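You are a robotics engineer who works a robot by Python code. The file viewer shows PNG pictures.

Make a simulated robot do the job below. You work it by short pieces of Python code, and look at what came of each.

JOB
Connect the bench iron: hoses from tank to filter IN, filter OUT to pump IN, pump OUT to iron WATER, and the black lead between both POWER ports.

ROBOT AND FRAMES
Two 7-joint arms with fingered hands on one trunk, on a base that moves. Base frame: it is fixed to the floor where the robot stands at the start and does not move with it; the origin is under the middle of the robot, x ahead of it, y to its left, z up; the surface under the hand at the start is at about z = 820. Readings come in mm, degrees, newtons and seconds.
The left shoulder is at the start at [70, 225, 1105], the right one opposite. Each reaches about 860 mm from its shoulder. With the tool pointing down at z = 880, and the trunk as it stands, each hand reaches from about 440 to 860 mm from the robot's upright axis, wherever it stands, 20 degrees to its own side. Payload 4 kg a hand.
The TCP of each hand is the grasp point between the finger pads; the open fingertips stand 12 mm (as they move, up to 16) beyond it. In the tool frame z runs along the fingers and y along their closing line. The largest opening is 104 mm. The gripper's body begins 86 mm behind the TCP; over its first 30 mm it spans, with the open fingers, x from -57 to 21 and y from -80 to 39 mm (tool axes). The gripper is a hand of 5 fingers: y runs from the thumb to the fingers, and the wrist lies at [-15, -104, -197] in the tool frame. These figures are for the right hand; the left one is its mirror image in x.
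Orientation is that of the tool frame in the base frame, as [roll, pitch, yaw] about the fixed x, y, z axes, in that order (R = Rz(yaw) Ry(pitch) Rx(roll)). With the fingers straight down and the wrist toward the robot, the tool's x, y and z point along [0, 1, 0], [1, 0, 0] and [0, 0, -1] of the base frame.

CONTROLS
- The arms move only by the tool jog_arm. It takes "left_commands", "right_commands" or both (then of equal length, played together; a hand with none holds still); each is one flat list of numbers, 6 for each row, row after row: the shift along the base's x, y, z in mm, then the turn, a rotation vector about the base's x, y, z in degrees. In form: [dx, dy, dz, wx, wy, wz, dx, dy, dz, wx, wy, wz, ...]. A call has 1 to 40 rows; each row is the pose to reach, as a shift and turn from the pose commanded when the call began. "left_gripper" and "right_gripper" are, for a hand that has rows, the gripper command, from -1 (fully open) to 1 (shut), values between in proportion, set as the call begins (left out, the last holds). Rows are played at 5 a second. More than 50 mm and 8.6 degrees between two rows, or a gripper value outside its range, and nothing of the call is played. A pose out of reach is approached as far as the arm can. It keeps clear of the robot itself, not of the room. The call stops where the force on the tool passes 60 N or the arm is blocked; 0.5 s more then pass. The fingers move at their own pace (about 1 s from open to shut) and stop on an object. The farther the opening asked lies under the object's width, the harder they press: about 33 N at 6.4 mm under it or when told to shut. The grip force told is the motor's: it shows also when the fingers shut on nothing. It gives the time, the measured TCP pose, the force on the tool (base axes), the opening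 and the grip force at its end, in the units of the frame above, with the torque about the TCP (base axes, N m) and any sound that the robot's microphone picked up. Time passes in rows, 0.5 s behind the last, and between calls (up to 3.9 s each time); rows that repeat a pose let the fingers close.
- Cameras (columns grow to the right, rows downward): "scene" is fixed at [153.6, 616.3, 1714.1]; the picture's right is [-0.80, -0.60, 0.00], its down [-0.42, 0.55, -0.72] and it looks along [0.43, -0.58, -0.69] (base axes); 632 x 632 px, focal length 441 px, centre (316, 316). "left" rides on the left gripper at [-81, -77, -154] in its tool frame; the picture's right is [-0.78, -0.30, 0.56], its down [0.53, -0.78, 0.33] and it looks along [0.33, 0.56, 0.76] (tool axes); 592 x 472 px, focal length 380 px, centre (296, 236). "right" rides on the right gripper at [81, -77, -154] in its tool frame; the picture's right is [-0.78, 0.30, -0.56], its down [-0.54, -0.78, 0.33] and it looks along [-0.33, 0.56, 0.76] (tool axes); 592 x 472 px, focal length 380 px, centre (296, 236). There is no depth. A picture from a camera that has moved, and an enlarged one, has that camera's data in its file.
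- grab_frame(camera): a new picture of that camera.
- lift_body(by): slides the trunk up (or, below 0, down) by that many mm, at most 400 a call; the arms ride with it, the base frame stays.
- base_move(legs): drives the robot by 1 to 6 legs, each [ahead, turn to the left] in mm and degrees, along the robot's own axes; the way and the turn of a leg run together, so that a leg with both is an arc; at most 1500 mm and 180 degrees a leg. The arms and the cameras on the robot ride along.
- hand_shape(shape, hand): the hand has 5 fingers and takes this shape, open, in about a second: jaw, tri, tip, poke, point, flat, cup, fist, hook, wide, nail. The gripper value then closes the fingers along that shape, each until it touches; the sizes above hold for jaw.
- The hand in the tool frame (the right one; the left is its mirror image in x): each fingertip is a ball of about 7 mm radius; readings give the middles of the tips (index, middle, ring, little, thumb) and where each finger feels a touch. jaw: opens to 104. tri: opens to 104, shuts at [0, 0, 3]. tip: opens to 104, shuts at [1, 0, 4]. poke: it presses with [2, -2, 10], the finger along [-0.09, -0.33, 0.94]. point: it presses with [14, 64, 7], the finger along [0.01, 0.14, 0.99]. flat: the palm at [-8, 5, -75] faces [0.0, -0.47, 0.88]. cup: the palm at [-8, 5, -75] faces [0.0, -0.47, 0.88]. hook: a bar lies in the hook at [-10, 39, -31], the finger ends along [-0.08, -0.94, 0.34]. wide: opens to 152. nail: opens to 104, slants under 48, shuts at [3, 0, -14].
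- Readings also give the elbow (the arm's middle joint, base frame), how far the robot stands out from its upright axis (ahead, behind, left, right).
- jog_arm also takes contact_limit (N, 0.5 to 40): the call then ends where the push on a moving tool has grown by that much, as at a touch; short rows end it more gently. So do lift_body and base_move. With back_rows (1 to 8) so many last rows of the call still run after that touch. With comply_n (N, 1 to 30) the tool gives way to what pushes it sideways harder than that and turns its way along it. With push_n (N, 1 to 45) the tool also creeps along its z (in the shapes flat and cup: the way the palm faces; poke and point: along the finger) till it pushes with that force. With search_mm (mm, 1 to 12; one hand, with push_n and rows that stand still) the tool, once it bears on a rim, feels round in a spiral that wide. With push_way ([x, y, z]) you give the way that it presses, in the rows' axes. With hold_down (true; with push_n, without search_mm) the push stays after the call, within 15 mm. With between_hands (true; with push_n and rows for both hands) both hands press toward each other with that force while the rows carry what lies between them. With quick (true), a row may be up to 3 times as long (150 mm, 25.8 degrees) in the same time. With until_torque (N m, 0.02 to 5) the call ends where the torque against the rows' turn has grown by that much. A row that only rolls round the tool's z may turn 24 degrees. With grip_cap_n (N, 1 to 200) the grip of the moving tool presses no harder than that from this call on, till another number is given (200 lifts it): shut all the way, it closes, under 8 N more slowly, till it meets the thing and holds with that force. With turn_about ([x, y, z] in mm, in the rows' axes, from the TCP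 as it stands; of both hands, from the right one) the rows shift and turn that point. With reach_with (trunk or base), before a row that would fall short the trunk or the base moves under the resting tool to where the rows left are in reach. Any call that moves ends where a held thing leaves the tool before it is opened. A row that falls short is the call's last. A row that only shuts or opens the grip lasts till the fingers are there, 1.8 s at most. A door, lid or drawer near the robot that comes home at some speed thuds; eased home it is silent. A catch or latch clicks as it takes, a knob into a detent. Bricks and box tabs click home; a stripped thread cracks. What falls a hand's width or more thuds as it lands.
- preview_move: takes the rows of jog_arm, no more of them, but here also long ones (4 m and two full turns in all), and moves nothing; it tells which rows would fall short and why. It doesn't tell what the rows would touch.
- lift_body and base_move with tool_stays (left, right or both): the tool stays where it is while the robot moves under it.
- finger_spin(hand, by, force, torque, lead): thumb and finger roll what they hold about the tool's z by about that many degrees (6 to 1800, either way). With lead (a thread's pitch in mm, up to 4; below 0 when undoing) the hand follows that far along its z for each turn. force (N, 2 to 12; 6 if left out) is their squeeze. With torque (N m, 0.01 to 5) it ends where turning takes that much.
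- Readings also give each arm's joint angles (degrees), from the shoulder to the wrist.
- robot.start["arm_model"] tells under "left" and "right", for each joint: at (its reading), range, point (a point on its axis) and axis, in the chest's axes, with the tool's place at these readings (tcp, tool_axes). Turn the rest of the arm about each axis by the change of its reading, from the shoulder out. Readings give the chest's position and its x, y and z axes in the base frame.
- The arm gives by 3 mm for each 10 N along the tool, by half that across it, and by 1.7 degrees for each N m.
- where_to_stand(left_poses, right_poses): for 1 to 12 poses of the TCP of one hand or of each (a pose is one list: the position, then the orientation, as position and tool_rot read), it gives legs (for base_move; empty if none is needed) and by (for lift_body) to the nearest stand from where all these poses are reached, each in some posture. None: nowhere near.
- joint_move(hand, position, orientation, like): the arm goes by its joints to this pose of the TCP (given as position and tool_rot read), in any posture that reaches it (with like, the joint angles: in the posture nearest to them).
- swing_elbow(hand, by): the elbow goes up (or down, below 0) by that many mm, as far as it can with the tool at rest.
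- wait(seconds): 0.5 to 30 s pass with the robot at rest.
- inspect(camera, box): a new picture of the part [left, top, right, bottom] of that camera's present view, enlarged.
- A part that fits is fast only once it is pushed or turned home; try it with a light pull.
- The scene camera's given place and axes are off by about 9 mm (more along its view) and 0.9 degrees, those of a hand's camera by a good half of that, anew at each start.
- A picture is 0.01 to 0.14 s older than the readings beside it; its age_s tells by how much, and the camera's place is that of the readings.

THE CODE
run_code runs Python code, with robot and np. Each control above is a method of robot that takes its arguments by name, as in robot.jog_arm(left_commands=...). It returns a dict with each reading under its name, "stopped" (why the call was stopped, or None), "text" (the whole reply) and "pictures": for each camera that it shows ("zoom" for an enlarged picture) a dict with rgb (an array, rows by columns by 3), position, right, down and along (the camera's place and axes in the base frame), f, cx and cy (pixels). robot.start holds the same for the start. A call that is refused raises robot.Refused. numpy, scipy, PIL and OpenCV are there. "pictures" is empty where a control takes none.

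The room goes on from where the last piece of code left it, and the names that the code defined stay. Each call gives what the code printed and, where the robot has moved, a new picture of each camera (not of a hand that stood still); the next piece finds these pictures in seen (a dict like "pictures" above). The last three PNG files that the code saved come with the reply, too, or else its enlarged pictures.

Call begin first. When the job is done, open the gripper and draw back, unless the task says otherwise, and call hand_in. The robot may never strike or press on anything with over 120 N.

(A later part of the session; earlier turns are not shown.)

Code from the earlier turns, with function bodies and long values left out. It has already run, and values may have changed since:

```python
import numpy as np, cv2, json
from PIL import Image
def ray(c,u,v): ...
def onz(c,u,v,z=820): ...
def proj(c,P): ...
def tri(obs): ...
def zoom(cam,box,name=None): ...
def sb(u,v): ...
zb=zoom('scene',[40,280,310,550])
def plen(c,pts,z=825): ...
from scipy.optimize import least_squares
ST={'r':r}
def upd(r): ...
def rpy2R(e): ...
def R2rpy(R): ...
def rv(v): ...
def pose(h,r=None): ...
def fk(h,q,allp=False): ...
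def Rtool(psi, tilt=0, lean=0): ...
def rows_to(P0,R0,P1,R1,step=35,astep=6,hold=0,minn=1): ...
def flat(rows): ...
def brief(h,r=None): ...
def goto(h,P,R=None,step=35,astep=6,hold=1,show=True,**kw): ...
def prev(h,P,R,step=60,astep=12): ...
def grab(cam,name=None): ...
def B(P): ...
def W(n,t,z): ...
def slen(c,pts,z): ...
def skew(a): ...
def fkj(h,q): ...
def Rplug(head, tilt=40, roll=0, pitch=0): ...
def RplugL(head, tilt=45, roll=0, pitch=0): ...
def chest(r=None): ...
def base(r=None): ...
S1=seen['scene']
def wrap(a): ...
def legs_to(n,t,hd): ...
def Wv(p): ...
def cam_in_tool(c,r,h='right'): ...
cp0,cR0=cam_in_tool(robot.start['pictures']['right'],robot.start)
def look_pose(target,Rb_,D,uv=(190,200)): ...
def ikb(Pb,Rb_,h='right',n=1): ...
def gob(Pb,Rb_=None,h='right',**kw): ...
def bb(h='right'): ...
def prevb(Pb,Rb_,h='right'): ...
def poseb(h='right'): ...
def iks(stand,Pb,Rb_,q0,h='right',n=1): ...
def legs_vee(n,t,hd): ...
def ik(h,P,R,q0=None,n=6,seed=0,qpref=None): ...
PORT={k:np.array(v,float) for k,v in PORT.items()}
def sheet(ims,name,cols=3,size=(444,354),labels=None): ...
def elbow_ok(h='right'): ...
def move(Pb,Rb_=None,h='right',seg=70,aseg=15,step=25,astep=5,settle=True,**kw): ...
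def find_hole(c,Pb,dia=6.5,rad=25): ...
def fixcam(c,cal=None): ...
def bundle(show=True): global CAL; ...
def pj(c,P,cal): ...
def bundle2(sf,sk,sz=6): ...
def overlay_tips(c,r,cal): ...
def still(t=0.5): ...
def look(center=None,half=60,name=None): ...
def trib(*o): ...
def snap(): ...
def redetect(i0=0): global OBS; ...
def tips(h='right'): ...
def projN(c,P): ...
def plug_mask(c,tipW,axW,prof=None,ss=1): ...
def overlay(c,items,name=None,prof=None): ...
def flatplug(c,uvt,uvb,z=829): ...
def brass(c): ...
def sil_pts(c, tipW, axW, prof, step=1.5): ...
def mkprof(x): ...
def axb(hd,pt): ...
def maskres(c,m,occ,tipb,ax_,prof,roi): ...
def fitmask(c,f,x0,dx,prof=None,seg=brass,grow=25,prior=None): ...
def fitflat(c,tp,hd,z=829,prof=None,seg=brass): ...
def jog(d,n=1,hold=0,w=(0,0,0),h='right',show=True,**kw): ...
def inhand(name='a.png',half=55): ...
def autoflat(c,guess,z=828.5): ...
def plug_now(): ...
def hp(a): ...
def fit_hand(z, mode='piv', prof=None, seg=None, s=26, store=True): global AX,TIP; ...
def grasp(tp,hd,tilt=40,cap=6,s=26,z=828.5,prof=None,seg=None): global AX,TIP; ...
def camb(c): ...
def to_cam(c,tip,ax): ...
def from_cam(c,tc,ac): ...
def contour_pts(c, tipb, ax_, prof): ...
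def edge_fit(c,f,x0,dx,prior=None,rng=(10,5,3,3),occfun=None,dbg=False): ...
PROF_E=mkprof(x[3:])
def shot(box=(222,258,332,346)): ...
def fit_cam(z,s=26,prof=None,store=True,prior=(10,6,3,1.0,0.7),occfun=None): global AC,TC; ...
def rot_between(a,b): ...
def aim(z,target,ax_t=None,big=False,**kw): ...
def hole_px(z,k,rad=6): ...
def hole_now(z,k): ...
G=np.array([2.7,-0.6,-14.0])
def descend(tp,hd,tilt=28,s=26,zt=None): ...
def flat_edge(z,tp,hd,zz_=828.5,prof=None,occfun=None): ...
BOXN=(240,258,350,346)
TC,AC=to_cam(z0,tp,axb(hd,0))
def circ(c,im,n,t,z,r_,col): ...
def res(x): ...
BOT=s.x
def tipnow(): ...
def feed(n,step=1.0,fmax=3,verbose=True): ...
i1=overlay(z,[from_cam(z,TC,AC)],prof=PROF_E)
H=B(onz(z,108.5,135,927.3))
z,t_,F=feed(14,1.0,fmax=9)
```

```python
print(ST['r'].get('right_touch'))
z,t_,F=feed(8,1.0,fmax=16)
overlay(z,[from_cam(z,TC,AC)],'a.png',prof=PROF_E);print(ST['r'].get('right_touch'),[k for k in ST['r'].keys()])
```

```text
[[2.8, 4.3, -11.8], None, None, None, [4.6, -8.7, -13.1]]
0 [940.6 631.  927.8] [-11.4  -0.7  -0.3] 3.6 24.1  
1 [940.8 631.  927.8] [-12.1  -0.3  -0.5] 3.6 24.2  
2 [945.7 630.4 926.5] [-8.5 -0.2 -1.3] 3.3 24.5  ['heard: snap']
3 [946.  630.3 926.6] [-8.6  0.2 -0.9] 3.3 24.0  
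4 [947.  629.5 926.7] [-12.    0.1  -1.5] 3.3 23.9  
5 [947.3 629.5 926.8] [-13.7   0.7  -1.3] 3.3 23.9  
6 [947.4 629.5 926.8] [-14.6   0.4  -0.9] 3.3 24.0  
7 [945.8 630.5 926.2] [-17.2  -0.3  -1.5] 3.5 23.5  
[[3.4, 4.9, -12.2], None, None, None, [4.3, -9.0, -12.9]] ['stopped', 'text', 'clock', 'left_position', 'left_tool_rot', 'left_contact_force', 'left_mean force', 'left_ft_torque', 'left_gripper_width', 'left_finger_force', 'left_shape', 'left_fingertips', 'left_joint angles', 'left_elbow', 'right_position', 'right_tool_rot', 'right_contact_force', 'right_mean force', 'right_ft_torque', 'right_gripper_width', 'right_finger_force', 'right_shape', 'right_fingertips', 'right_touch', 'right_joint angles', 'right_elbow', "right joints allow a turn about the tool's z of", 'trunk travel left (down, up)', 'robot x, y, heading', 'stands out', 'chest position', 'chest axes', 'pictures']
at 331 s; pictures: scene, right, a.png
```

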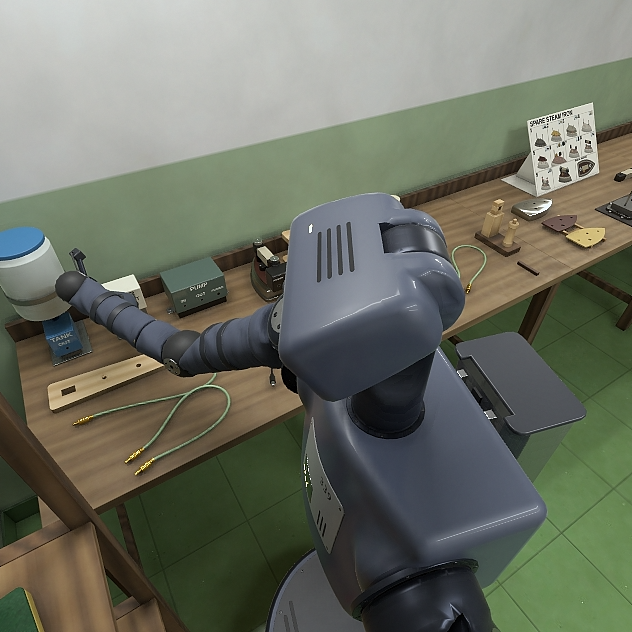

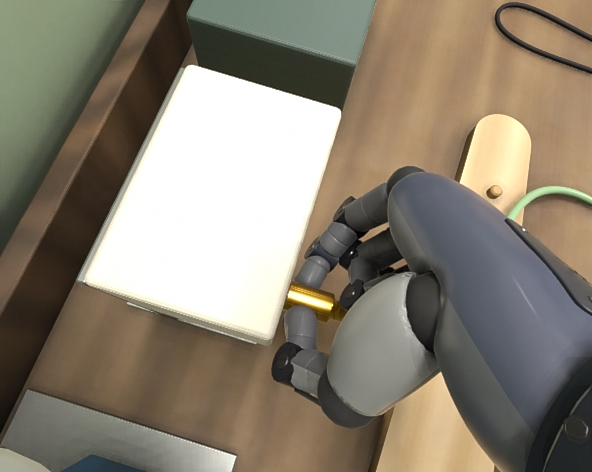

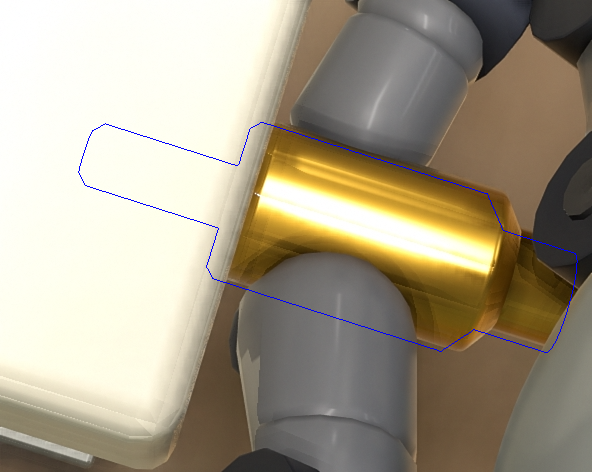

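```python
def unload(pull=2.5):
    F=B(np.array(ST['r'].get('right_mean force',ST['r']['right_contact_force'])))
    for k in range(14):
        d=float(np.clip((F[0]-pull)/2.5,-3,-0.7))
        r=jog([d,0,0],1,3,show=False);F=B(np.array(r['right_mean force']));z,(t_,a_)=tipnow();print('back',round(d,1),t_,F,r['stopped'] or '',[l for l in r['text'].split('\n') if 'heard' in l] or '')
        if F[0]>pull-0.7 or r['stopped']: break
    return z
z=unload()
r=jog([1,0,0],1,1,show=False)
r=jog([0,0,0],1,5,right_gripper=0.4)
Image.fromarray(z['rgb']).save('a.png')
r=jog([-12,0,32],6,1,contact_limit=4)
```

```text
back -3.0 [945.5 630.6 926.4] [-13.    0.2  -1.1]  
back -3.0 [945.2 631.4 926.6] [-7.5  1.1 -1. ]  
back -3.0 [943.5 630.6 925.6] [-1.5  1.9 -0.2]  
back -1.6 [943.3 630.7 925.8] [-0.1  2.3 -1.1]  
back -1.0 [942.9 631.4 927.3] [ 2.9  3.2 -0.5]  
P [920.1 631.  913.4] F [0.5 0.3 0.2] w 31.9 gf 0.1 q [ 44  30  34  53 -37 -97 128] el [ 558.  539. 1050.] stop None
P [907.  631.4 944.4] F [0.4 0.7 0.2] w 31.9 gf 0.1 q [  44   29   34   60  -38 -102  125] el [ 553.  539. 1044.] stop None
at 340 s; pictures: scene, right, a.png
```

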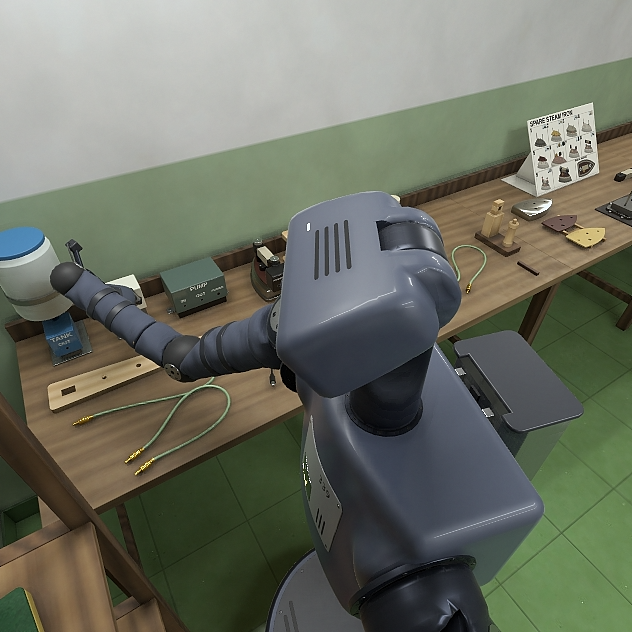

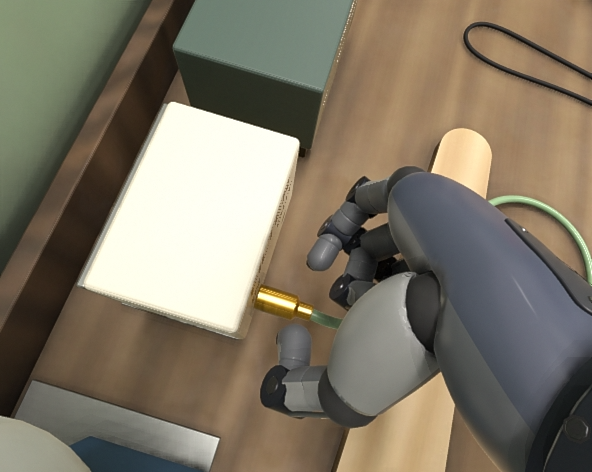

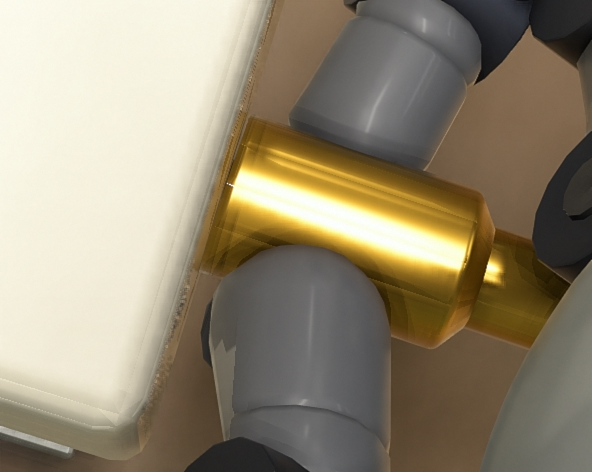

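```python
zs=look(PORT['fin']-[15,0,0],45)
ok=move([830,650,965],Rplug(15,28,10))
if ok: ok=move([740,730,930],Rplug(65,28,0))
if ok: ok=move([690,755,880],Rplug(88,28,0),right_gripper=0.47)
za=look([690,790,829],70)
tp,hd=autoflat(za,[690,790,829]);tp,hd=flat_edge(za,tp,hd)
sheet([zs['rgb'],overlay(za,[(tp,axb(hd,0))],prof=PROF_E)],'a.png',cols=2,size=(592,472))
```

```text
P [830.8 650.4 964.2] F [0.3 0.2 0. ] w 31.9 gf 0.0 q [  34   19   31   86  -42 -108  106] el [496. 533. 989.] stop None
P [741.9 729.9 927.7] F [-0.6  0.4 -0.1] w 31.9 gf 0.1 q [ 17  12  23 105 -26 -90  77] el [436. 472. 935.] stop None
P [688.6 754.8 877.7] F [-0.4  0.2  0.3] w 27.3 gf 0.0 q [  7  13  20 107  -9 -77  67] el [428. 413. 921.] stop None
fit tip [705.2 810.5] head 89.5 err 12
edge fit [705.3 810.6  89.5] 0.51 335
at 351 s; pictures: scene, right, a.png
```

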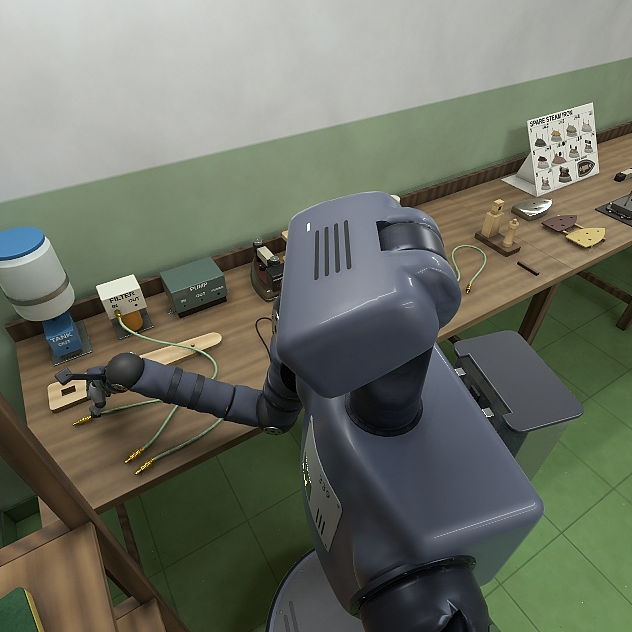

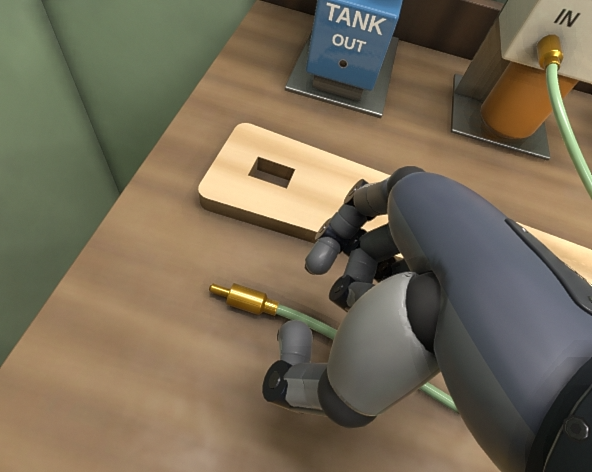

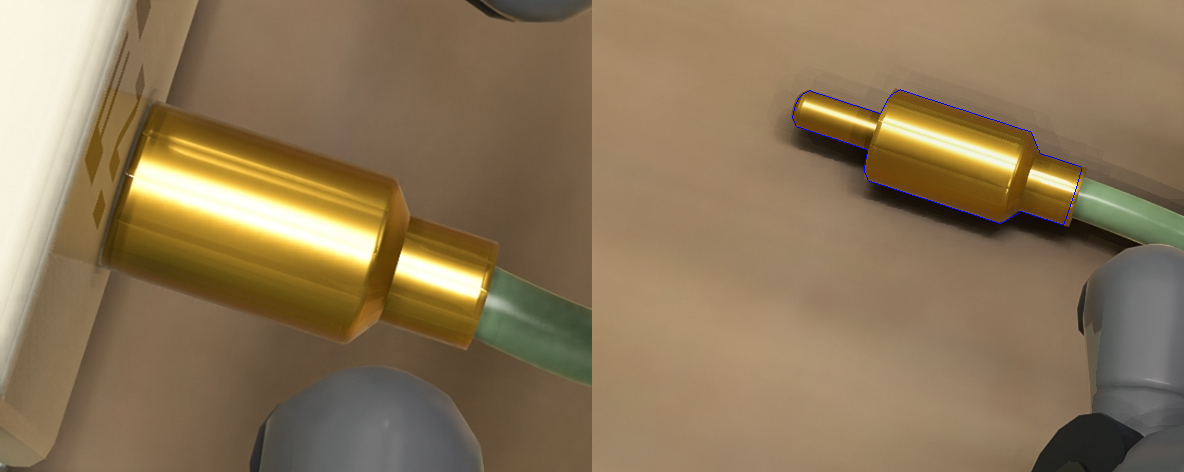

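```python
def close_on(tp,hd,zz_=828.5,prof=None,seg=None,occfun=None,s=26,cap=24):
    global TC,AC
    prof=prof or PROF_E
    zz=shot((225,240,365,352));tp,hd=fitflat(zz,tp,hd,zz_,prof,seg or brass);tp,hd=flat_edge(zz,tp,hd,zz_,prof,occfun)
    P,R=poseb();d=(tp-axb(hd,0)*s)-(P+R@G);d[2]=0;print('shift',d)
    ims=[overlay(zz,[(tp,axb(hd,0))],prof=prof)]
    if np.linalg.norm(d)>8: sheet(ims,'a.png',cols=1,size=(592,472));return False
    if np.linalg.norm(d)>2: jog([0,0,1.5],1,0,show=False);jog(d,3,1,show=False)
    r=jog([0,0,0],1,4,push_n=3,push_way=[0,0,-1]);print(r.get('right_touch'))
    r=jog([0,0,0],1,9,right_gripper=1,grip_cap_n=5,push_n=3,push_way=[0,0,-1]);print(r.get('right_touch'))
    z0=shot(BOXN);tp,hd=flat_edge(z0,*fitflat(z0,tp,hd,zz_,prof,seg or brass),zz_,prof,occfun);TC,AC=to_cam(z0,tp,axb(hd,0))
    ims.append(overlay(z0,[from_cam(z0,TC,AC)],prof=prof))
    r=jog([0,0,7],3,2);print(r.get('right_touch'))
    for c_ in [12,cap]:
        if r['stopped']: break
        r=jog([0,0,2],2,5,right_gripper=1,grip_cap_n=c_)
    z1=shot(BOXN);ims.append(fit_cam(z1,prof=prof,prior=(10,1.5,3,1,0.4),occfun=occfun,s=s))
    sheet(ims,'a.png',cols=3,size=(592,472));return not r['stopped']
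if descend(tp,hd): close_on(tp,hd)
```

```text
P [706.7 779.3 861. ] F [ 0.8  0.1 -0.5] w 27.3 gf 0.2 q [ 10  14  20  99  -8 -71  66] el [439. 428. 928.] stop None
P [704.7 789.2 826.8] F [ 0.4  0.1 -0.5] w 27.3 gf 0.1 q [ 10  13  18  93 -10 -66  68] el [431. 434. 926.] stop None
P [706.5 788.7 815.1] F [ 0.4 -0.1  0.4] w 27.1 gf 0.1 q [ 10  13  18  91 -11 -64  69] el [430. 431. 926.] stop stopped in row 14 (right hand): the force on the tool changed by as much as was asked; the commanded pose now lies on the row's line, as far along as the tool got
touch [None, [-12.3, 1.6, -24.4], None, None, None] goal [705.7 788.7 816.4]
[[727.5 784.2 828.6]
 [684.9 784.5 829. ]]
fit tip [706.9 808.8] head 85.1 err 304
edge fit [706.9 808.9  85.5] 0.51 412
shift [-1.  -1.8  0. ]
P [704.5 786.2 813.9] F [ 0.1 -0.   2. ] w 27.8 gf 0.0 q [  9  13  18  92 -10 -64  69] el [430. 427. 923.] stop None
[[-1.3, 16.0, -7.8], [-12.1, -1.0, -25.3], None, None, [-2.0, -24.0, -6.3]]
P [704.3 786.1 813.5] F [-0.6 -0.3  3. ] w 9.2 gf 5.4 q [  9  13  18  91 -11 -64  70] el [430. 427. 924.] stop None
[[2.6, 8.2, -11.6], None, None, None, [1.8, -10.1, -14.2]]
fit tip [706.5 810. ] head 86.4 err 550
edge fit [706.5 809.5  86.5] 1.51 384
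P [703.3 786.1 820.4] F [0.3 0.2 0. ] w 10.7 gf 2.9 q [  9  13  18  92 -10 -65  69] el [430. 427. 924.] stop None
[[3.8, 6.5, -13.7], None, None, None, [3.6, -9.4, -15.7]]
P [705.9 784.9 822.2] F [ 0.  -0.  -0.3] w 9.2 gf 5.5 q [  9  13  18  93 -10 -65  69] el [434. 430. 923.] stop None
P [703.9 788.6 823.9] F [-0.  -0.2 -0.5] w 7.7 gf 10.6 q [ 10  13  18  93 -10 -66  69] el [432. 430. 925.] stop None
tip [706.  810.  839.9] head/pitch [88.4  1.7] was [86.6 -0.1] shift [-0.1 -0.  -0.9] err 0.54 375
at 369 s; pictures: scene, right, a.png
```

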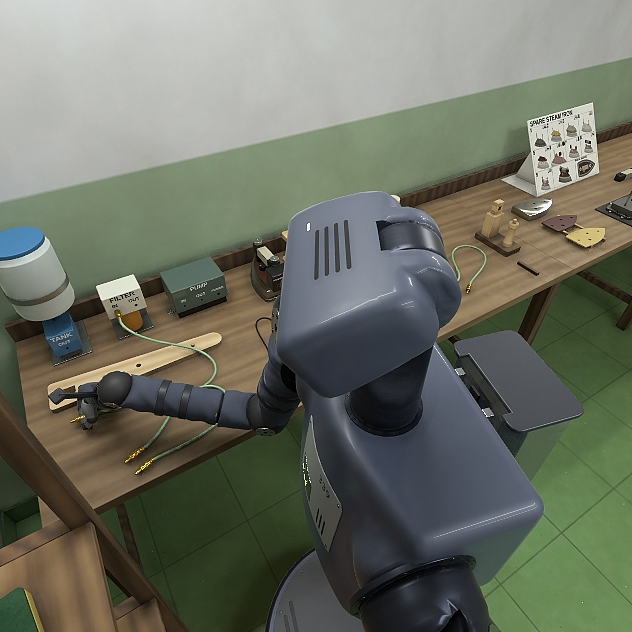

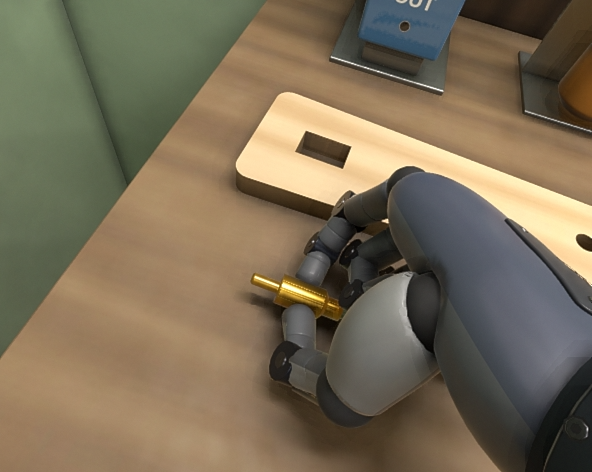

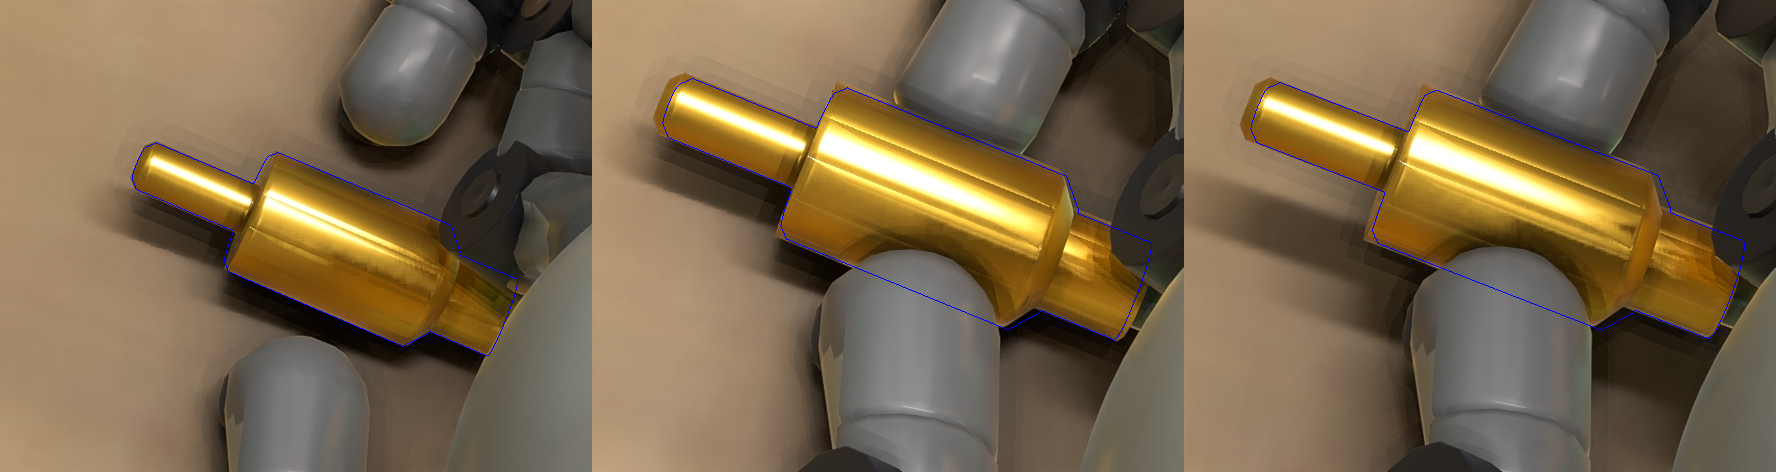

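```python
# calibrate the scene camera on the port holes
zs=zoom('scene',[50,290,230,390]);SOB=[]
def sc_pts():
    out=[]
    for k,uv in dict(tank=(20+136/2.873,215+382/2.873),fout=(20+333/2.873,215+258/2.873),pin=(20+473/2.873,215+261/2.873),pout=(20+523/2.873,215+243/2.873),ppow=(20+570/2.873,215+226/2.873)).items():
        print(k,proj(S1,Wv(PORT[k])),uv)
sc_pts()
z=shot(BOXN);i1=fit_cam(z,prior=(10,30,3,3,5),store=False)
tip,ax=from_cam(z,TC,AC);u,v=proj(S1,Wv(tip));print(u,v)
zs=zoom('scene',[u-30,v-35,u+40,v+35]);
sheet([i1,zs['rgb']],'a.png',cols=2,size=(632,632))
Image.fromarray(zs['rgb']).save('b.png')
```

```text
tank [ 66.6 341.6] (67.33727810650888, 347.9620605638705)
fout [135.  298.5] (135.90671771667246, 304.8016011138183)
pin [183.9 298.9] (184.63626870866688, 305.84580577793247)
pout [201.  292.6] (202.03967977723633, 299.58057779324747)
ppow [217.6 286.5] (218.3988861816916, 293.66341802993384)
tip [703.6 810.4 844.7] head/pitch [90.1  4.8] was [88.4  1.7] shift [ 0.   0.4 -3.7] err 0.46 385
71.97169735182956 415.38466779561253
at 370 s; pictures: scene, a.png, b.png
```

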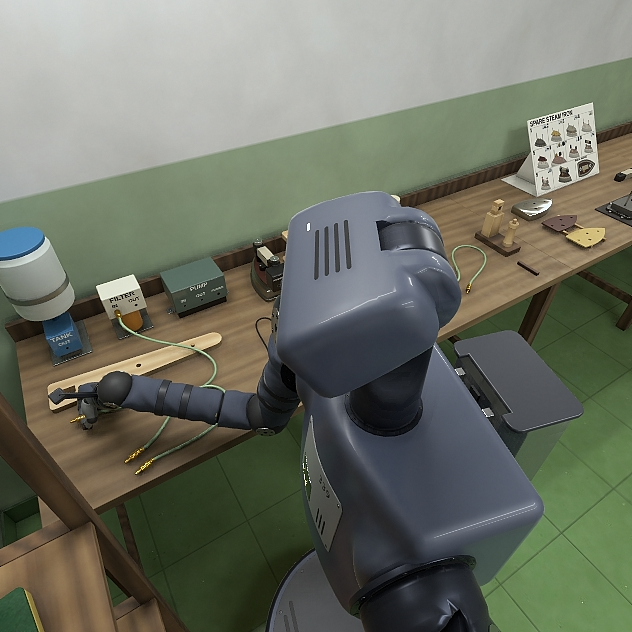

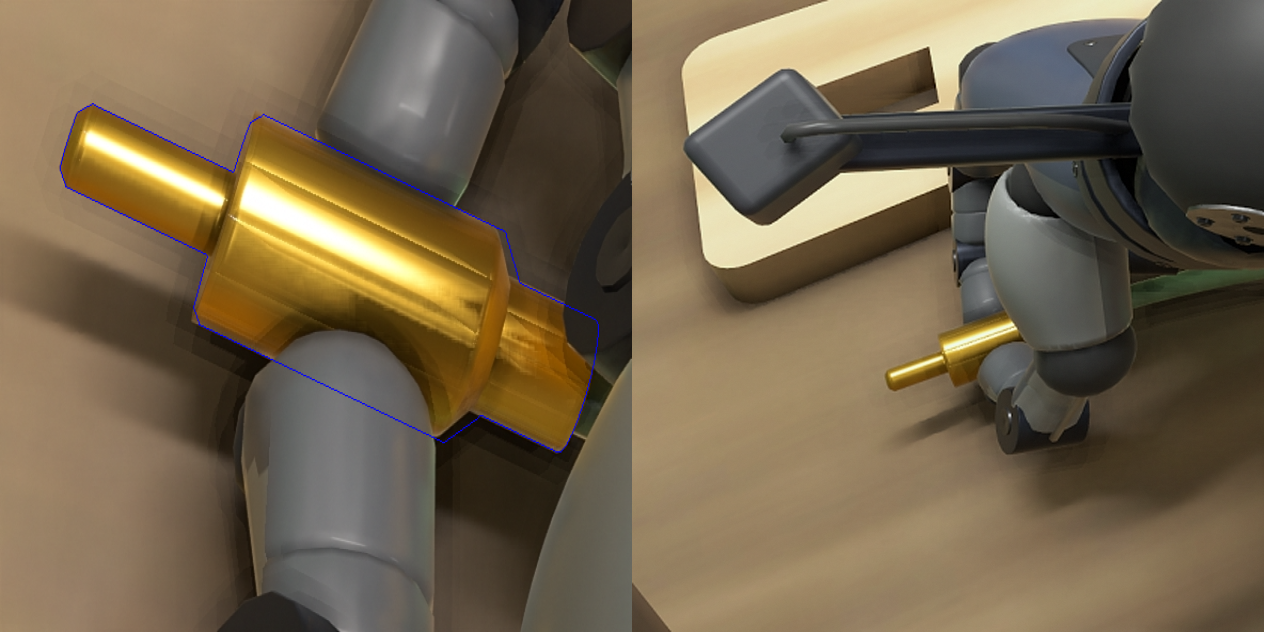

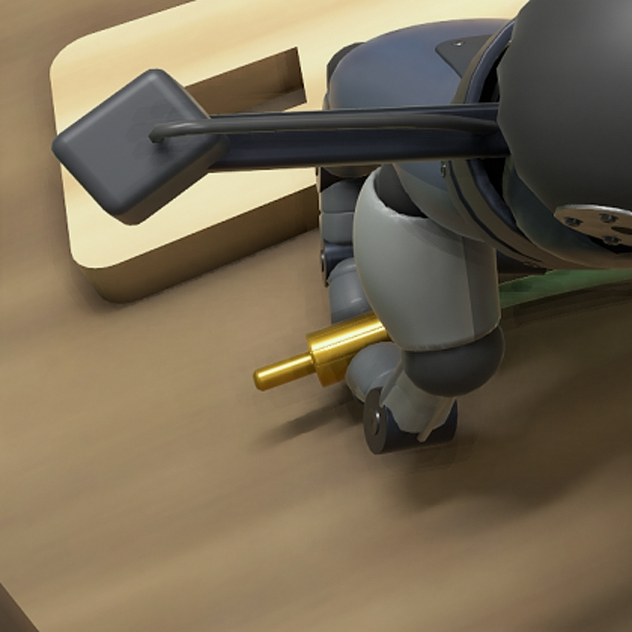

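```python
SOB=[]
for k in ['tank','fout','pin','pout','ppow']:
    u,v=proj(S1,Wv(PORT[k]));c=zoom('scene',[u-49,v-43,u+50,v+56]);cc=dict(c);cc['cy']=c['cy']+6.5*c['f']/441.2;cc['cx']=c['cx']+0.8*c['f']/441.2
    d=find_hole(cc,PORT[k],10 if 'pow' in k else 7.2,rad=8)
    if d is not None: SOB.append((c,d[0][0],d[0][1],PORT[k]))
    print(k,d)
# plugs as they lay at the start, in the first enlarged picture
cc=dict(zb);cc['cy']=zb['cy']+6.5*zb['f']/441.2
for t0 in [np.array([711.1,811.7,828.5]),np.array([671.2,811.7,828.5])]:
    t1,h1=fitflat(cc,t0,90,828.5)
    mid=Wv(t1-axb(h1,0)*24);u,v=proj(cc,mid);SOB.append((zb,u,v,t0-axb(90,0)*24))
def res(x): return np.r_[np.concatenate([(proj(fixcam(c,x),Wv(P))-[u,v])*1200/c['f']/0.7 for c,u,v,P in SOB]),x[:3]/[9,9,15],x[3:]/0.9]
s=least_squares(res,np.zeros(6));SCAL=s.x;print(SCAL.round(2).tolist(),s.fun[:-6]*0.7)
zs=fixcam(zoom('scene',[45,390,115,460]),SCAL)
z=shot(BOXN);i1=fit_cam(z,prior=(10,30,3,3,5),store=True)
tip,ax=from_cam(z,TC,AC)
i2=overlay(zs,[(tip,ax)],prof=PROF_E)
def fit_scene(zs,tip,ax,zc,prof=None,occfun=None):
    h0,p0=hp(ax);v=tip-B(np.array(zc['position']));v/=np.linalg.norm(v);e=np.cross(ax,np.cross(v,ax));e/=np.linalg.norm(e)
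    f=lambda x:(tip+v*x[0]+ax*x[2],(ax-e*np.tan(np.radians(x[1])))*np.cos(np.radians(x[1])),prof or PROF_E)
    x,er,n=edge_fit(zs,f,[0,0,0],[.4,1,.3],occfun=occfun);t_,a_,_=f(x);print('scene: along ray %.1f nose %.1f axial %.1f'%tuple(x),round(er,2),n,t_,hp(a_));return t_,a_
t_,a_=fit_scene(zs,tip,ax,z)
sheet([i2[200:500,130:430],overlay(zs,[(t_,a_)],prof=PROF_E)[200:500,130:430]],'a.png',cols=2,size=(600,600))
```

```text
tank (array([315.9, 313.6,   7.3,  61.5]), 20)
fout (array([320. , 319.6,   7.4,  99. ]), 33)
pin (array([318.4, 318.7,   6.4,  66. ]), 17)
pout (array([319.2, 317.8,   6.3,  66. ]), 17)
ppow (array([316.7, 324.4,   9.1,  60. ]), 21)
fit tip [710.7 810.8] head 90.9 err 9
fit tip [670.8 811.6] head 91.4 err 11
[-2.03, 3.02, -4.61, 1.09, 0.04, -0.18] [ 0.3 -0.4  0.5  0.6  0.  -0.1 -0.1 -0.1 -0.4 -0.4 -0.5  0.3  0.2  0.1]
tip [703.6 810.4 844.7] head/pitch [90.1  4.8] was [88.4  1.7] shift [ 0.   0.4 -3.7] err 0.48 390
scene: along ray 4.0 nose 2.8 axial 2.5 1.16 101 [705.4 813.3 841.3] (np.float64(91.29092791841039), np.float64(7.3387194630157975))
at 370 s; pictures: scene, a.png
```

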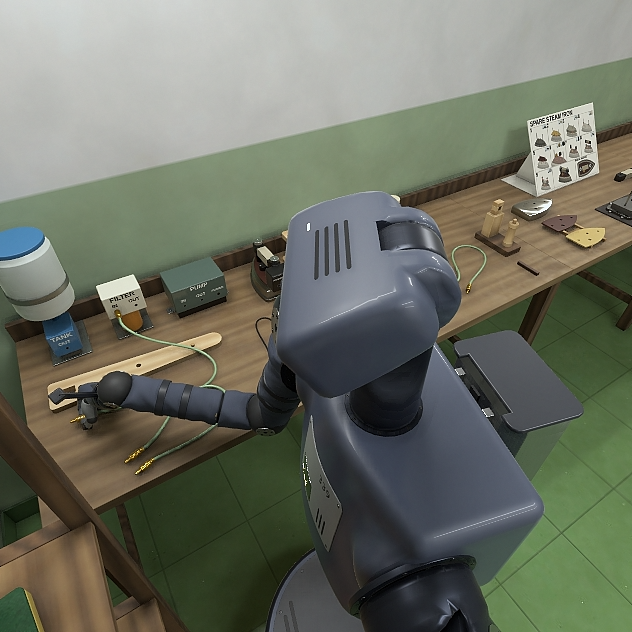

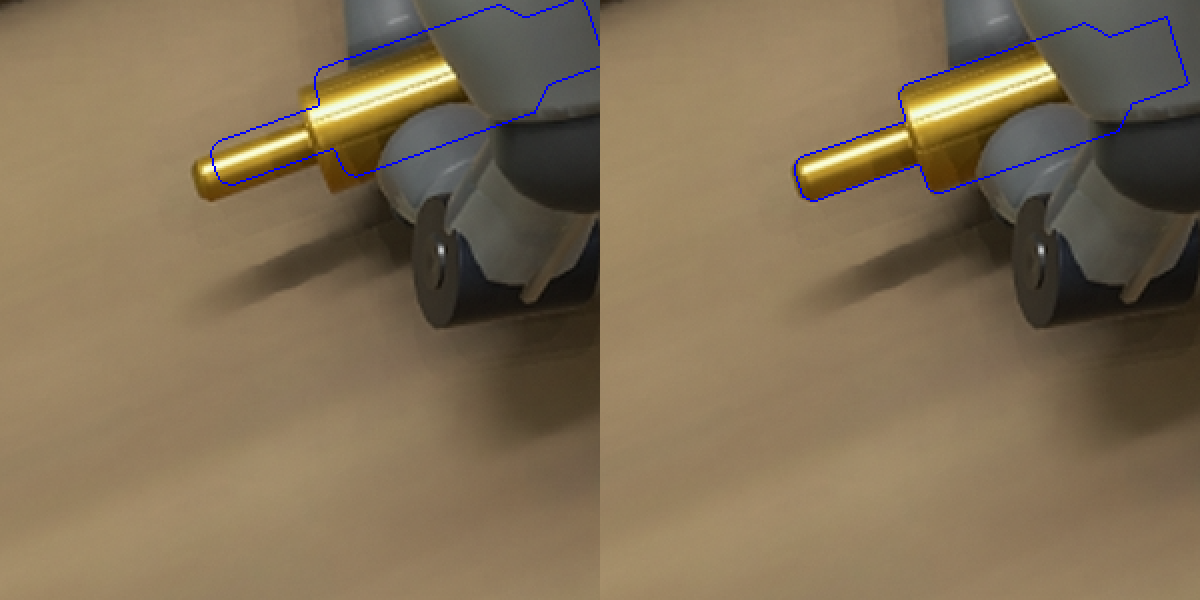

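```python
tip,ax=from_cam(z,TC,AC);v=tip-B(np.array(z['position']));v/=np.linalg.norm(v)
TC,AC=to_cam(z,tip+v*1.2,axb(hp(ax)[0],5.8))
b=base();q0=[44,30,34,53,-37,-97,128]
for st in [(*b,1236),(*b,1180),(110,410,75,1200),(115,425,75,1200),(110,410,82,1200)]:
    for roll in [0,10]:
        print(np.round(st),roll,iks(st,[922,775,854],Rplug(0,28,roll,-6),q0))
```

```text
[  98.  368.   75. 1236.] 0 (78.9, array([ 69,  29,  20,   2, -46, -82, 146]), 0, array([ 551.,  594., 1113.]))
[  98.  368.   75. 1236.] 10 (61.7, array([ 70,  31,  23,   2, -42, -78, 148]), 0, array([ 558.,  589., 1117.]))
[  98.  368.   75. 1180.] 0 (67.0, array([ 74,  29,  18,   2, -47, -87, 144]), 0, array([ 555.,  602., 1082.]))
[  98.  368.   75. 1180.] 10 (50.2, array([ 75,  31,  21,   2, -44, -83, 146]), 0, array([ 563.,  596., 1086.]))
[ 110  410   75 1200] 0 (42.0, array([ 72,  31,  19,   2, -48, -87, 144]), 0, array([ 571.,  634., 1090.]))
[ 110  410   75 1200] 10 (24.9, array([ 73,  33,  23,   2, -45, -82, 146]), 0, array([ 579.,  629., 1096.]))
[ 115  425   75 1200] 0 (31.4, array([ 71,  31,  20,   2, -49, -87, 144]), 0, array([ 578.,  647., 1089.]))
[ 115  425   75 1200] 10 (14.3, array([ 72,  33,  26,   2, -49, -83, 145]), 0, array([ 584.,  642., 1094.]))
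[ 110  410   82 1200] 0 (29.0, array([ 69,  39,  19,   2, -45, -86, 143]), 0, array([ 576.,  653., 1089.]))
[ 110  410   82 1200] 10 (12.2, array([ 69,  41,  28,   4, -47, -83, 144]), 2, array([ 581.,  649., 1091.]))
at 370 s; pictures: none, as the robot has not moved
```

```python
def hand_pts(Pb,Rb_):
    cam=Pb+Rb_@np.array([81,-77,-154.])-Rb_@cR0[:,2]*15
    return cam,Pb+Rb_@np.array([-15,-104,-197.])
for st in [(190,450,75,1200),(200,455,75,1180),(180,450,80,1200)]:
    for roll in [-8,0]:
        R_=Rplug(0,28,roll,-6);P_=np.array([915,775,868.])-R_@G;cam,wr=hand_pts(P_,R_)
        print(np.round(st),roll,iks(st,P_,R_,q0),'cam',cam,'to bottle',round(np.hypot(*(cam[:2]-BOT[:2]))-BOT[2]))
print(legs_vee(190,450,60),legs_to(190,450,75))
```

```text
[ 190  450   75 1200] -8 (0.0, array([ 61,  13,  57,  33, -91, -96, 130]), 19, array([ 585.,  710., 1056.])) cam [ 934.1  883.  1026.2] to bottle 57
[ 190  450   75 1200] 0 (0.0, array([ 61,   9,  63,  45, -90, -90, 126]), 25, array([ 564.,  719., 1050.])) cam [ 935.5  859.8 1039.6] to bottle 37
[ 200  455   75 1180] -8 (0.0, array([ 62,   8,  62,  44, -97, -94, 124]), 21, array([ 569.,  729., 1034.])) cam [ 934.1  883.  1026.2] to bottle 57
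[ 200  455   75 1180] 0 (0.0, array([ 62,   5,  65,  53, -94, -90, 121]), 25, array([ 555.,  735., 1033.])) cam [ 935.5  859.8 1039.6] to bottle 37
[ 180  450   80 1200] -8 (0.0, array([ 59,  17,  62,  38, -93, -93, 127]), 22, array([ 572.,  727., 1048.])) cam [ 934.1  883.  1026.2] to bottle 57
[ 180  450   80 1200] 0 (0.0, array([ 59,  13,  67,  48, -91, -89, 123]), 26, array([ 555.,  736., 1046.])) cam [ 935.5  859.8 1039.6] to bottle 37
[[-148.95199823939774, 0], [0, -14.99029950380357], [260.4217951538233, 0]] [[0, -33.28399206538188], [122.74206768045208, 0], [0, 33.2936925615783]]
at 370 s; pictures: none, as the robot has not moved
```

```python
ok=move(poseb()[0]+[0,0,45],step=8)
if ok: ok=move([770,730,910],Rplug(70,28,0),step=8,astep=3)
if ok:
    for lg in legs_to(195,452,75):
        r=upd(robot.base_move(legs=[lg],tool_stays='right'));print(lg,base());bb()
        if r['stopped'] or not elbow_ok()[0]: break
z=shot(BOXN);overlay(z,[from_cam(z,TC,AC)],'a.png',prof=PROF_E);print(B(pose('left')[0]))
```

```text
P [704.9 786.  869.8] F [ 0.1 -0.3  0.1] w 7.7 gf 11.0 q [ 12  14  19  99  -9 -73  66] el [440. 437. 930.] stop None
P [769.8 731.1 907.4] F [ 0.  -0.4 -0.2] w 7.7 gf 11.3 q [ 16  16  25  99 -18 -83  75] el [458. 456. 938.] stop None
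[0, -34.105871748076424] [ 99.7 371.8  40.7]
P [769.9 731.  907.1] F [ 0.7  0.1 -0.3] w 7.7 gf 10.6 q [ 41  -7  -8  65 -29 -71  82] el [ 445.  433. 1002.] stop None
[127.81866756746997, 0] [114.  388.3  40.7]
P [770. 731. 907.] F [-0.1  0.3  0.4] w 7.8 gf 10.8 q [ 37  -7  -8  73 -29 -74  80] el [448. 435. 988.] stop stopped in leg 1: the robot was blocked (the scanner: something stands in an arm's way); the commanded pose is now the measured one
[-15.  712.9 503.8]
at 385 s; pictures: scene, right, left, a.png
```

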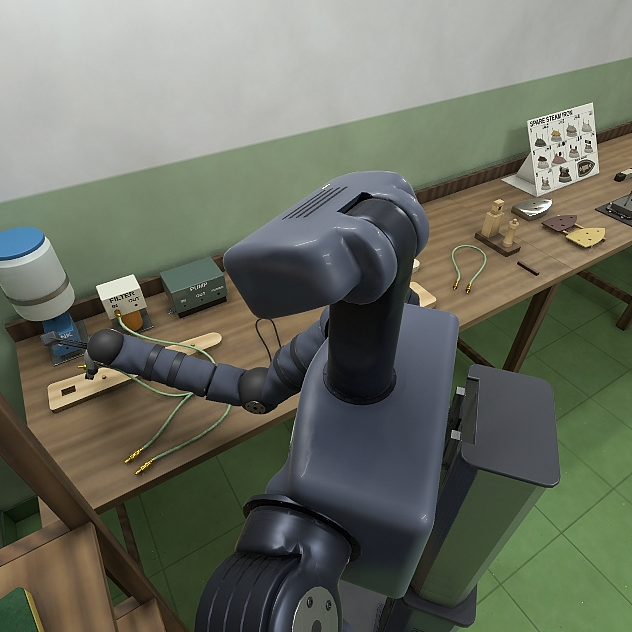

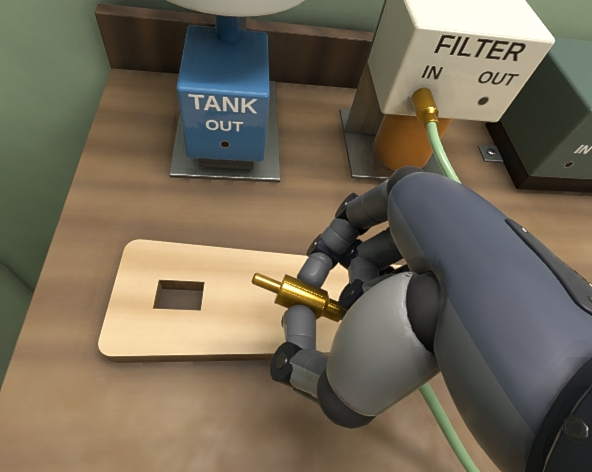

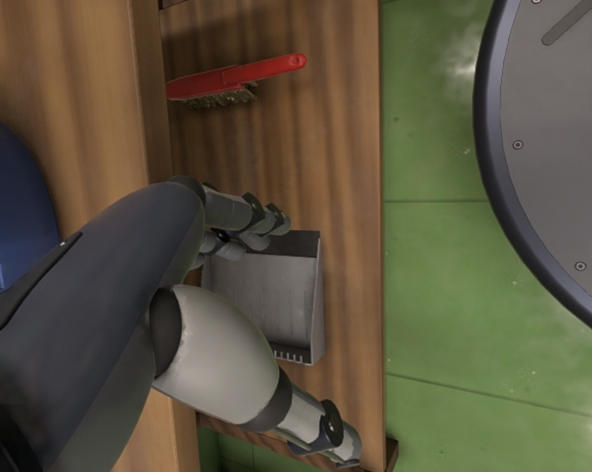

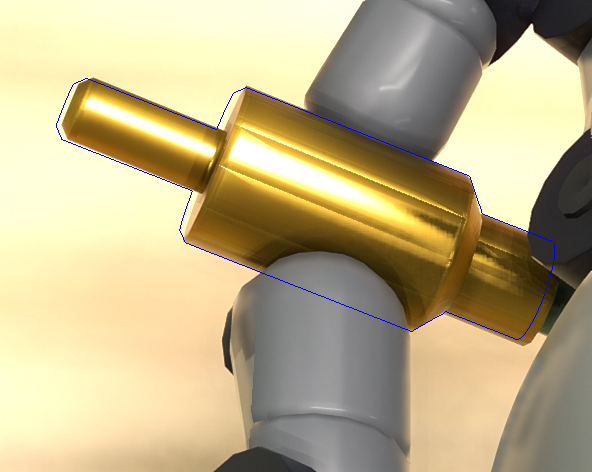

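```python
r=still();print(r['left_contact_force'],r.get('left_touch'),r['left_joint angles'])
C,Rc=chest();P,R=pose('left');print(Rc.T@(P-C))
P1=P+Rc@np.array([-230,-20,20.]);R1=rv(Rc@np.array([0,25.,0]))@R
print(prev('left',P1,R1))
r=goto('left',P1,R1,step=25,contact_limit=8);print(B(pose('left')[0]),B(np.array(r['left_elbow'])),r['stands out'])
```

```text
[0.0, -0.5, -0.8] [None, None, None, [47.9, 60.0, -24.1], None] [-34.5, 12.4, -0.5, 79.2, 0.4, -35.0, 0.2]
[ 111.2  332.2 -732.7]
every row is in reach
left fingertips at the last pose, as now bent (base frame): [[70.0, 578.0, 476.0], [67.0, 595.0, 476.0], [69.0, 612.0, 480.0], [80.0, 627.0, 495.0], [2.0, 564.0, 570.0]]
left p [37.5, 574.7, 522.4] rot [-127.2, -5.9, 98.8] F [-0.7, 0.0, -0.4] w 104.0 gf 0.1 q [-48.3, 12.7, -5.0, 77.5, -0.7, -44.1, 3.2] stop None
[-176.6  548.2  522.4] [-195.9  508.8 1007.1] [740.0, 270.0, 356.0, 308.0]
at 395 s; pictures: scene, left
```

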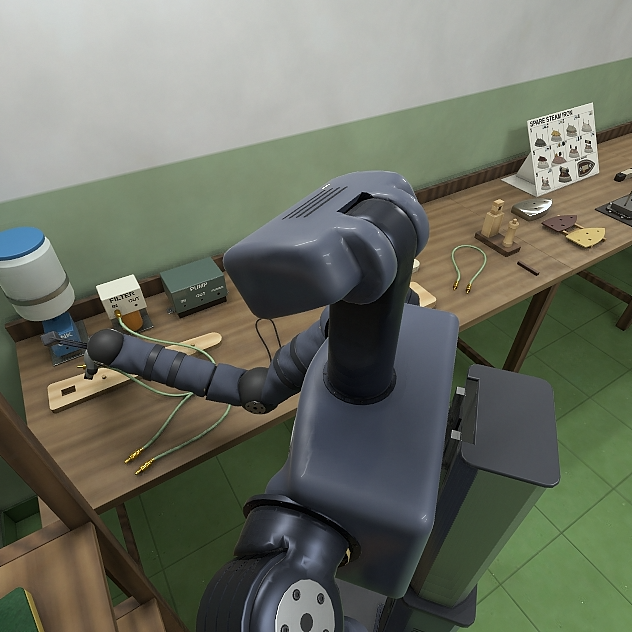

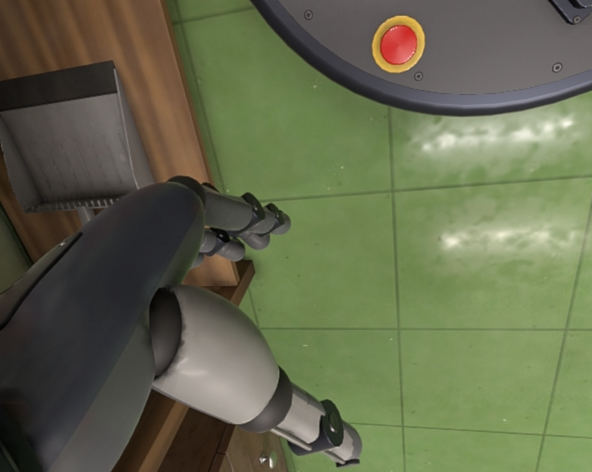

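```python
for lg in legs_to(195,448,76):
    r=upd(robot.base_move(legs=[lg],tool_stays='right',contact_limit=6));print(lg,base());bb()
    if r['stopped'] or not elbow_ok()[0]: break
print(B(pose('left')[0]),r.get('left_touch'))
```

```text
[0, -4.29178567019585] [116.4 393.2  36.4]
P [771.3 731.2 909.2] F [ 0.6  0.2 -0.7] w 7.8 gf 11.0 q [ 40 -11 -10  67 -30 -72  81] el [ 446.  434. 1001.] stop None
[100.60940504309065, 0] [158.4 418.1  36.6]
P [769.6 731.4 909.2] F [-0.5  0.2 -0.4] w 8.2 gf 11.4 q [ 30 -11 -12  82 -32 -77  78] el [453. 441. 969.] stop None
[0, 39.601486166392306] [157.1 417.4  75.9]
P [770.5 727.9 909.2] F [-0.2  0.1  0.5] w 7.8 gf 10.9 q [  5  10  28 116 -20 -87  74] el [467. 458. 917.] stop None
[-175.3  380.1  523.4] None
at 405 s; pictures: scene, left
```

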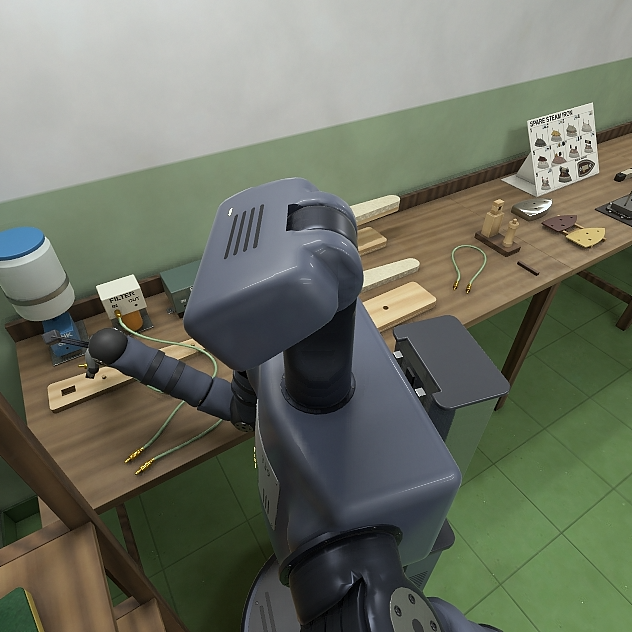

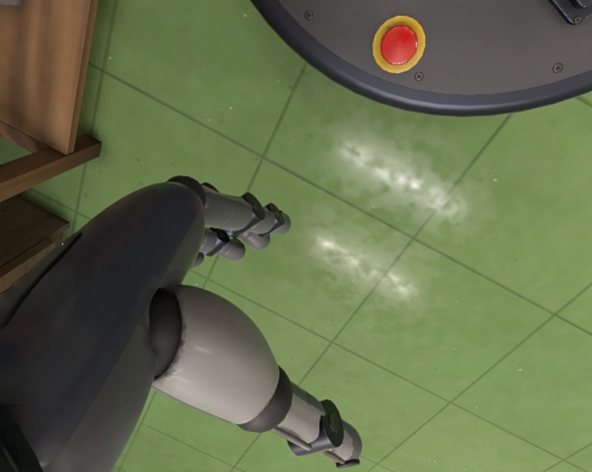

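```python
print(r['text'][:100],chest()[0])
for st in [(157,417,76,1236),(168,461,76,1236),(168,461,76,1180),(168,461,82,1180),(190,440,82,1180)]:
    for roll in [-5,0]:
        R_=Rplug(0,28,roll,-6);P_=np.array([917,775,868.])-R_@G
        print(np.round(st),roll,iks(st,P_,R_,q0))
```

```text
clock: 405.1
left_position: [-23.1, 417.9, 523.4]
left_tool_rot: [-127.1, -5.8, 133.8]
left_contact_ [ 299.   330.7 1238.3]
[ 157  417   76 1236] -5 (25.9, array([ 67,  28,  22,   2, -52, -90, 148]), 0, array([ 598.,  652., 1104.]))
[ 157  417   76 1236] 0 (17.3, array([ 68,  28,  25,   2, -52, -88, 149]), 0, array([ 602.,  651., 1107.]))
[ 168  461   76 1236] -5 (0.0, array([ 59,  21,  49,  23, -77, -93, 137]), 21, array([ 598.,  698., 1091.]))
[ 168  461   76 1236] 0 (0.0, array([ 58,  17,  58,  34, -81, -89, 132]), 26, array([ 578.,  706., 1078.]))
[ 168  461   76 1180] -5 (0.0, array([ 62,  15,  60,  38, -91, -93, 125]), 22, array([ 570.,  724., 1042.]))
[ 168  461   76 1180] 0 (0.0, array([ 62,  13,  64,  44, -91, -90, 123]), 25, array([ 560.,  730., 1040.]))
[ 168  461   82 1180] -5 (0.0, array([ 60,  18,  67,  46, -94, -90, 120]), 25, array([ 555.,  750., 1031.]))
[ 168  461   82 1180] 0 (0.0, array([ 60,  16,  70,  51, -92, -88, 118]), 27, array([ 547.,  755., 1032.]))
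[ 190  440   82 1180] -5 (0.0, array([ 61,  14,  68,  47, -96, -91, 122]), 24, array([ 560.,  740., 1033.]))
[ 190  440   82 1180] 0 (0.0, array([ 61,  13,  70,  52, -94, -89, 120]), 26, array([ 552.,  745., 1034.]))
at 405 s; pictures: none, as the robot has not moved
```

```python
ok=move([800,750,905],Rplug(45,28,0),step=8,astep=3)
r=upd(robot.base_move(legs=[[42,0]],tool_stays='right'));print(r['stopped'],base());bb()
r=upd(robot.base_move(legs=[[0,5]],tool_stays='right'));print(r['stopped'],base());bb()
if ok: ok=move([835,770,880],Rplug(15,28,-2,-3),step=8,astep=3)
r=upd(robot.lift_body(by=-45,tool_stays='right'));bb()
if ok: ok=move([850,775,858],Rplug(0,28,-4,-6),step=8,astep=3)
z=shot(BOXN);i1=fit_cam(z,prior=(10,30,3,3,5),store=False);i1=fit_cam(z,prior=(10,1.5,3,1,0.4))
zh=look(PORT['tank'],50);H=hole_now(zh,'tank')
sheet([i1,zh['rgb']],'a.png',cols=2,size=(592,472))
```

```text
P [799.9 750.8 904.7] F [-0.1 -0.2 -0.5] w 7.8 gf 10.0 q [ 18  11  21  99 -37 -97  95] el [491. 523. 938.] stop None
None [167.5 457.6  75.9]
P [799.6 751.  905. ] F [1.3 0.2 0.2] w 7.9 gf 11.1 q [ 11  11  24 108 -35 -98  93] el [489. 532. 924.] stop None
None [167.4 457.4  81.1]
P [800.2 751.3 905.1] F [ 0.3 -0.4  0.4] w 7.9 gf 11.2 q [  8  12  31 111 -33 -98  92] el [489. 539. 923.] stop None
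P [836.3 769.9 880.9] F [ 0.2 -0.2 -0.5] w 7.9 gf 10.6 q [  26   13   31   81  -51 -106  114] el [511. 631. 960.] stop None
P [836.4 770.  881.4] F [ 0.5 -0.5 -1.1] w 7.9 gf 10.7 q [  29   14   30   86  -53 -111  108] el [518. 646. 924.] stop None
P [849.3 772.4 859.7] F [-0.2 -0.2 -0.4] w 7.9 gf 10.7 q [  43   13   41   65  -68 -109  118] el [521. 703. 969.] stop None
tip [876.1 778.4 878.3] head/pitch [0.8 1.2] was [1. 0.] shift [ 0.   0.1 -0.8] err 0.4 376
tip [876.1 778.1 877.8] head/pitch [0.6 0.9] was [1. 0.] shift [ 0.   0.1 -0.4] err 0.5 413
tank on its height [929.9 775.7 867.8] known [928.1 775.4 867.8] dia 6.93
at 420 s; pictures: scene, right, left, a.png
```

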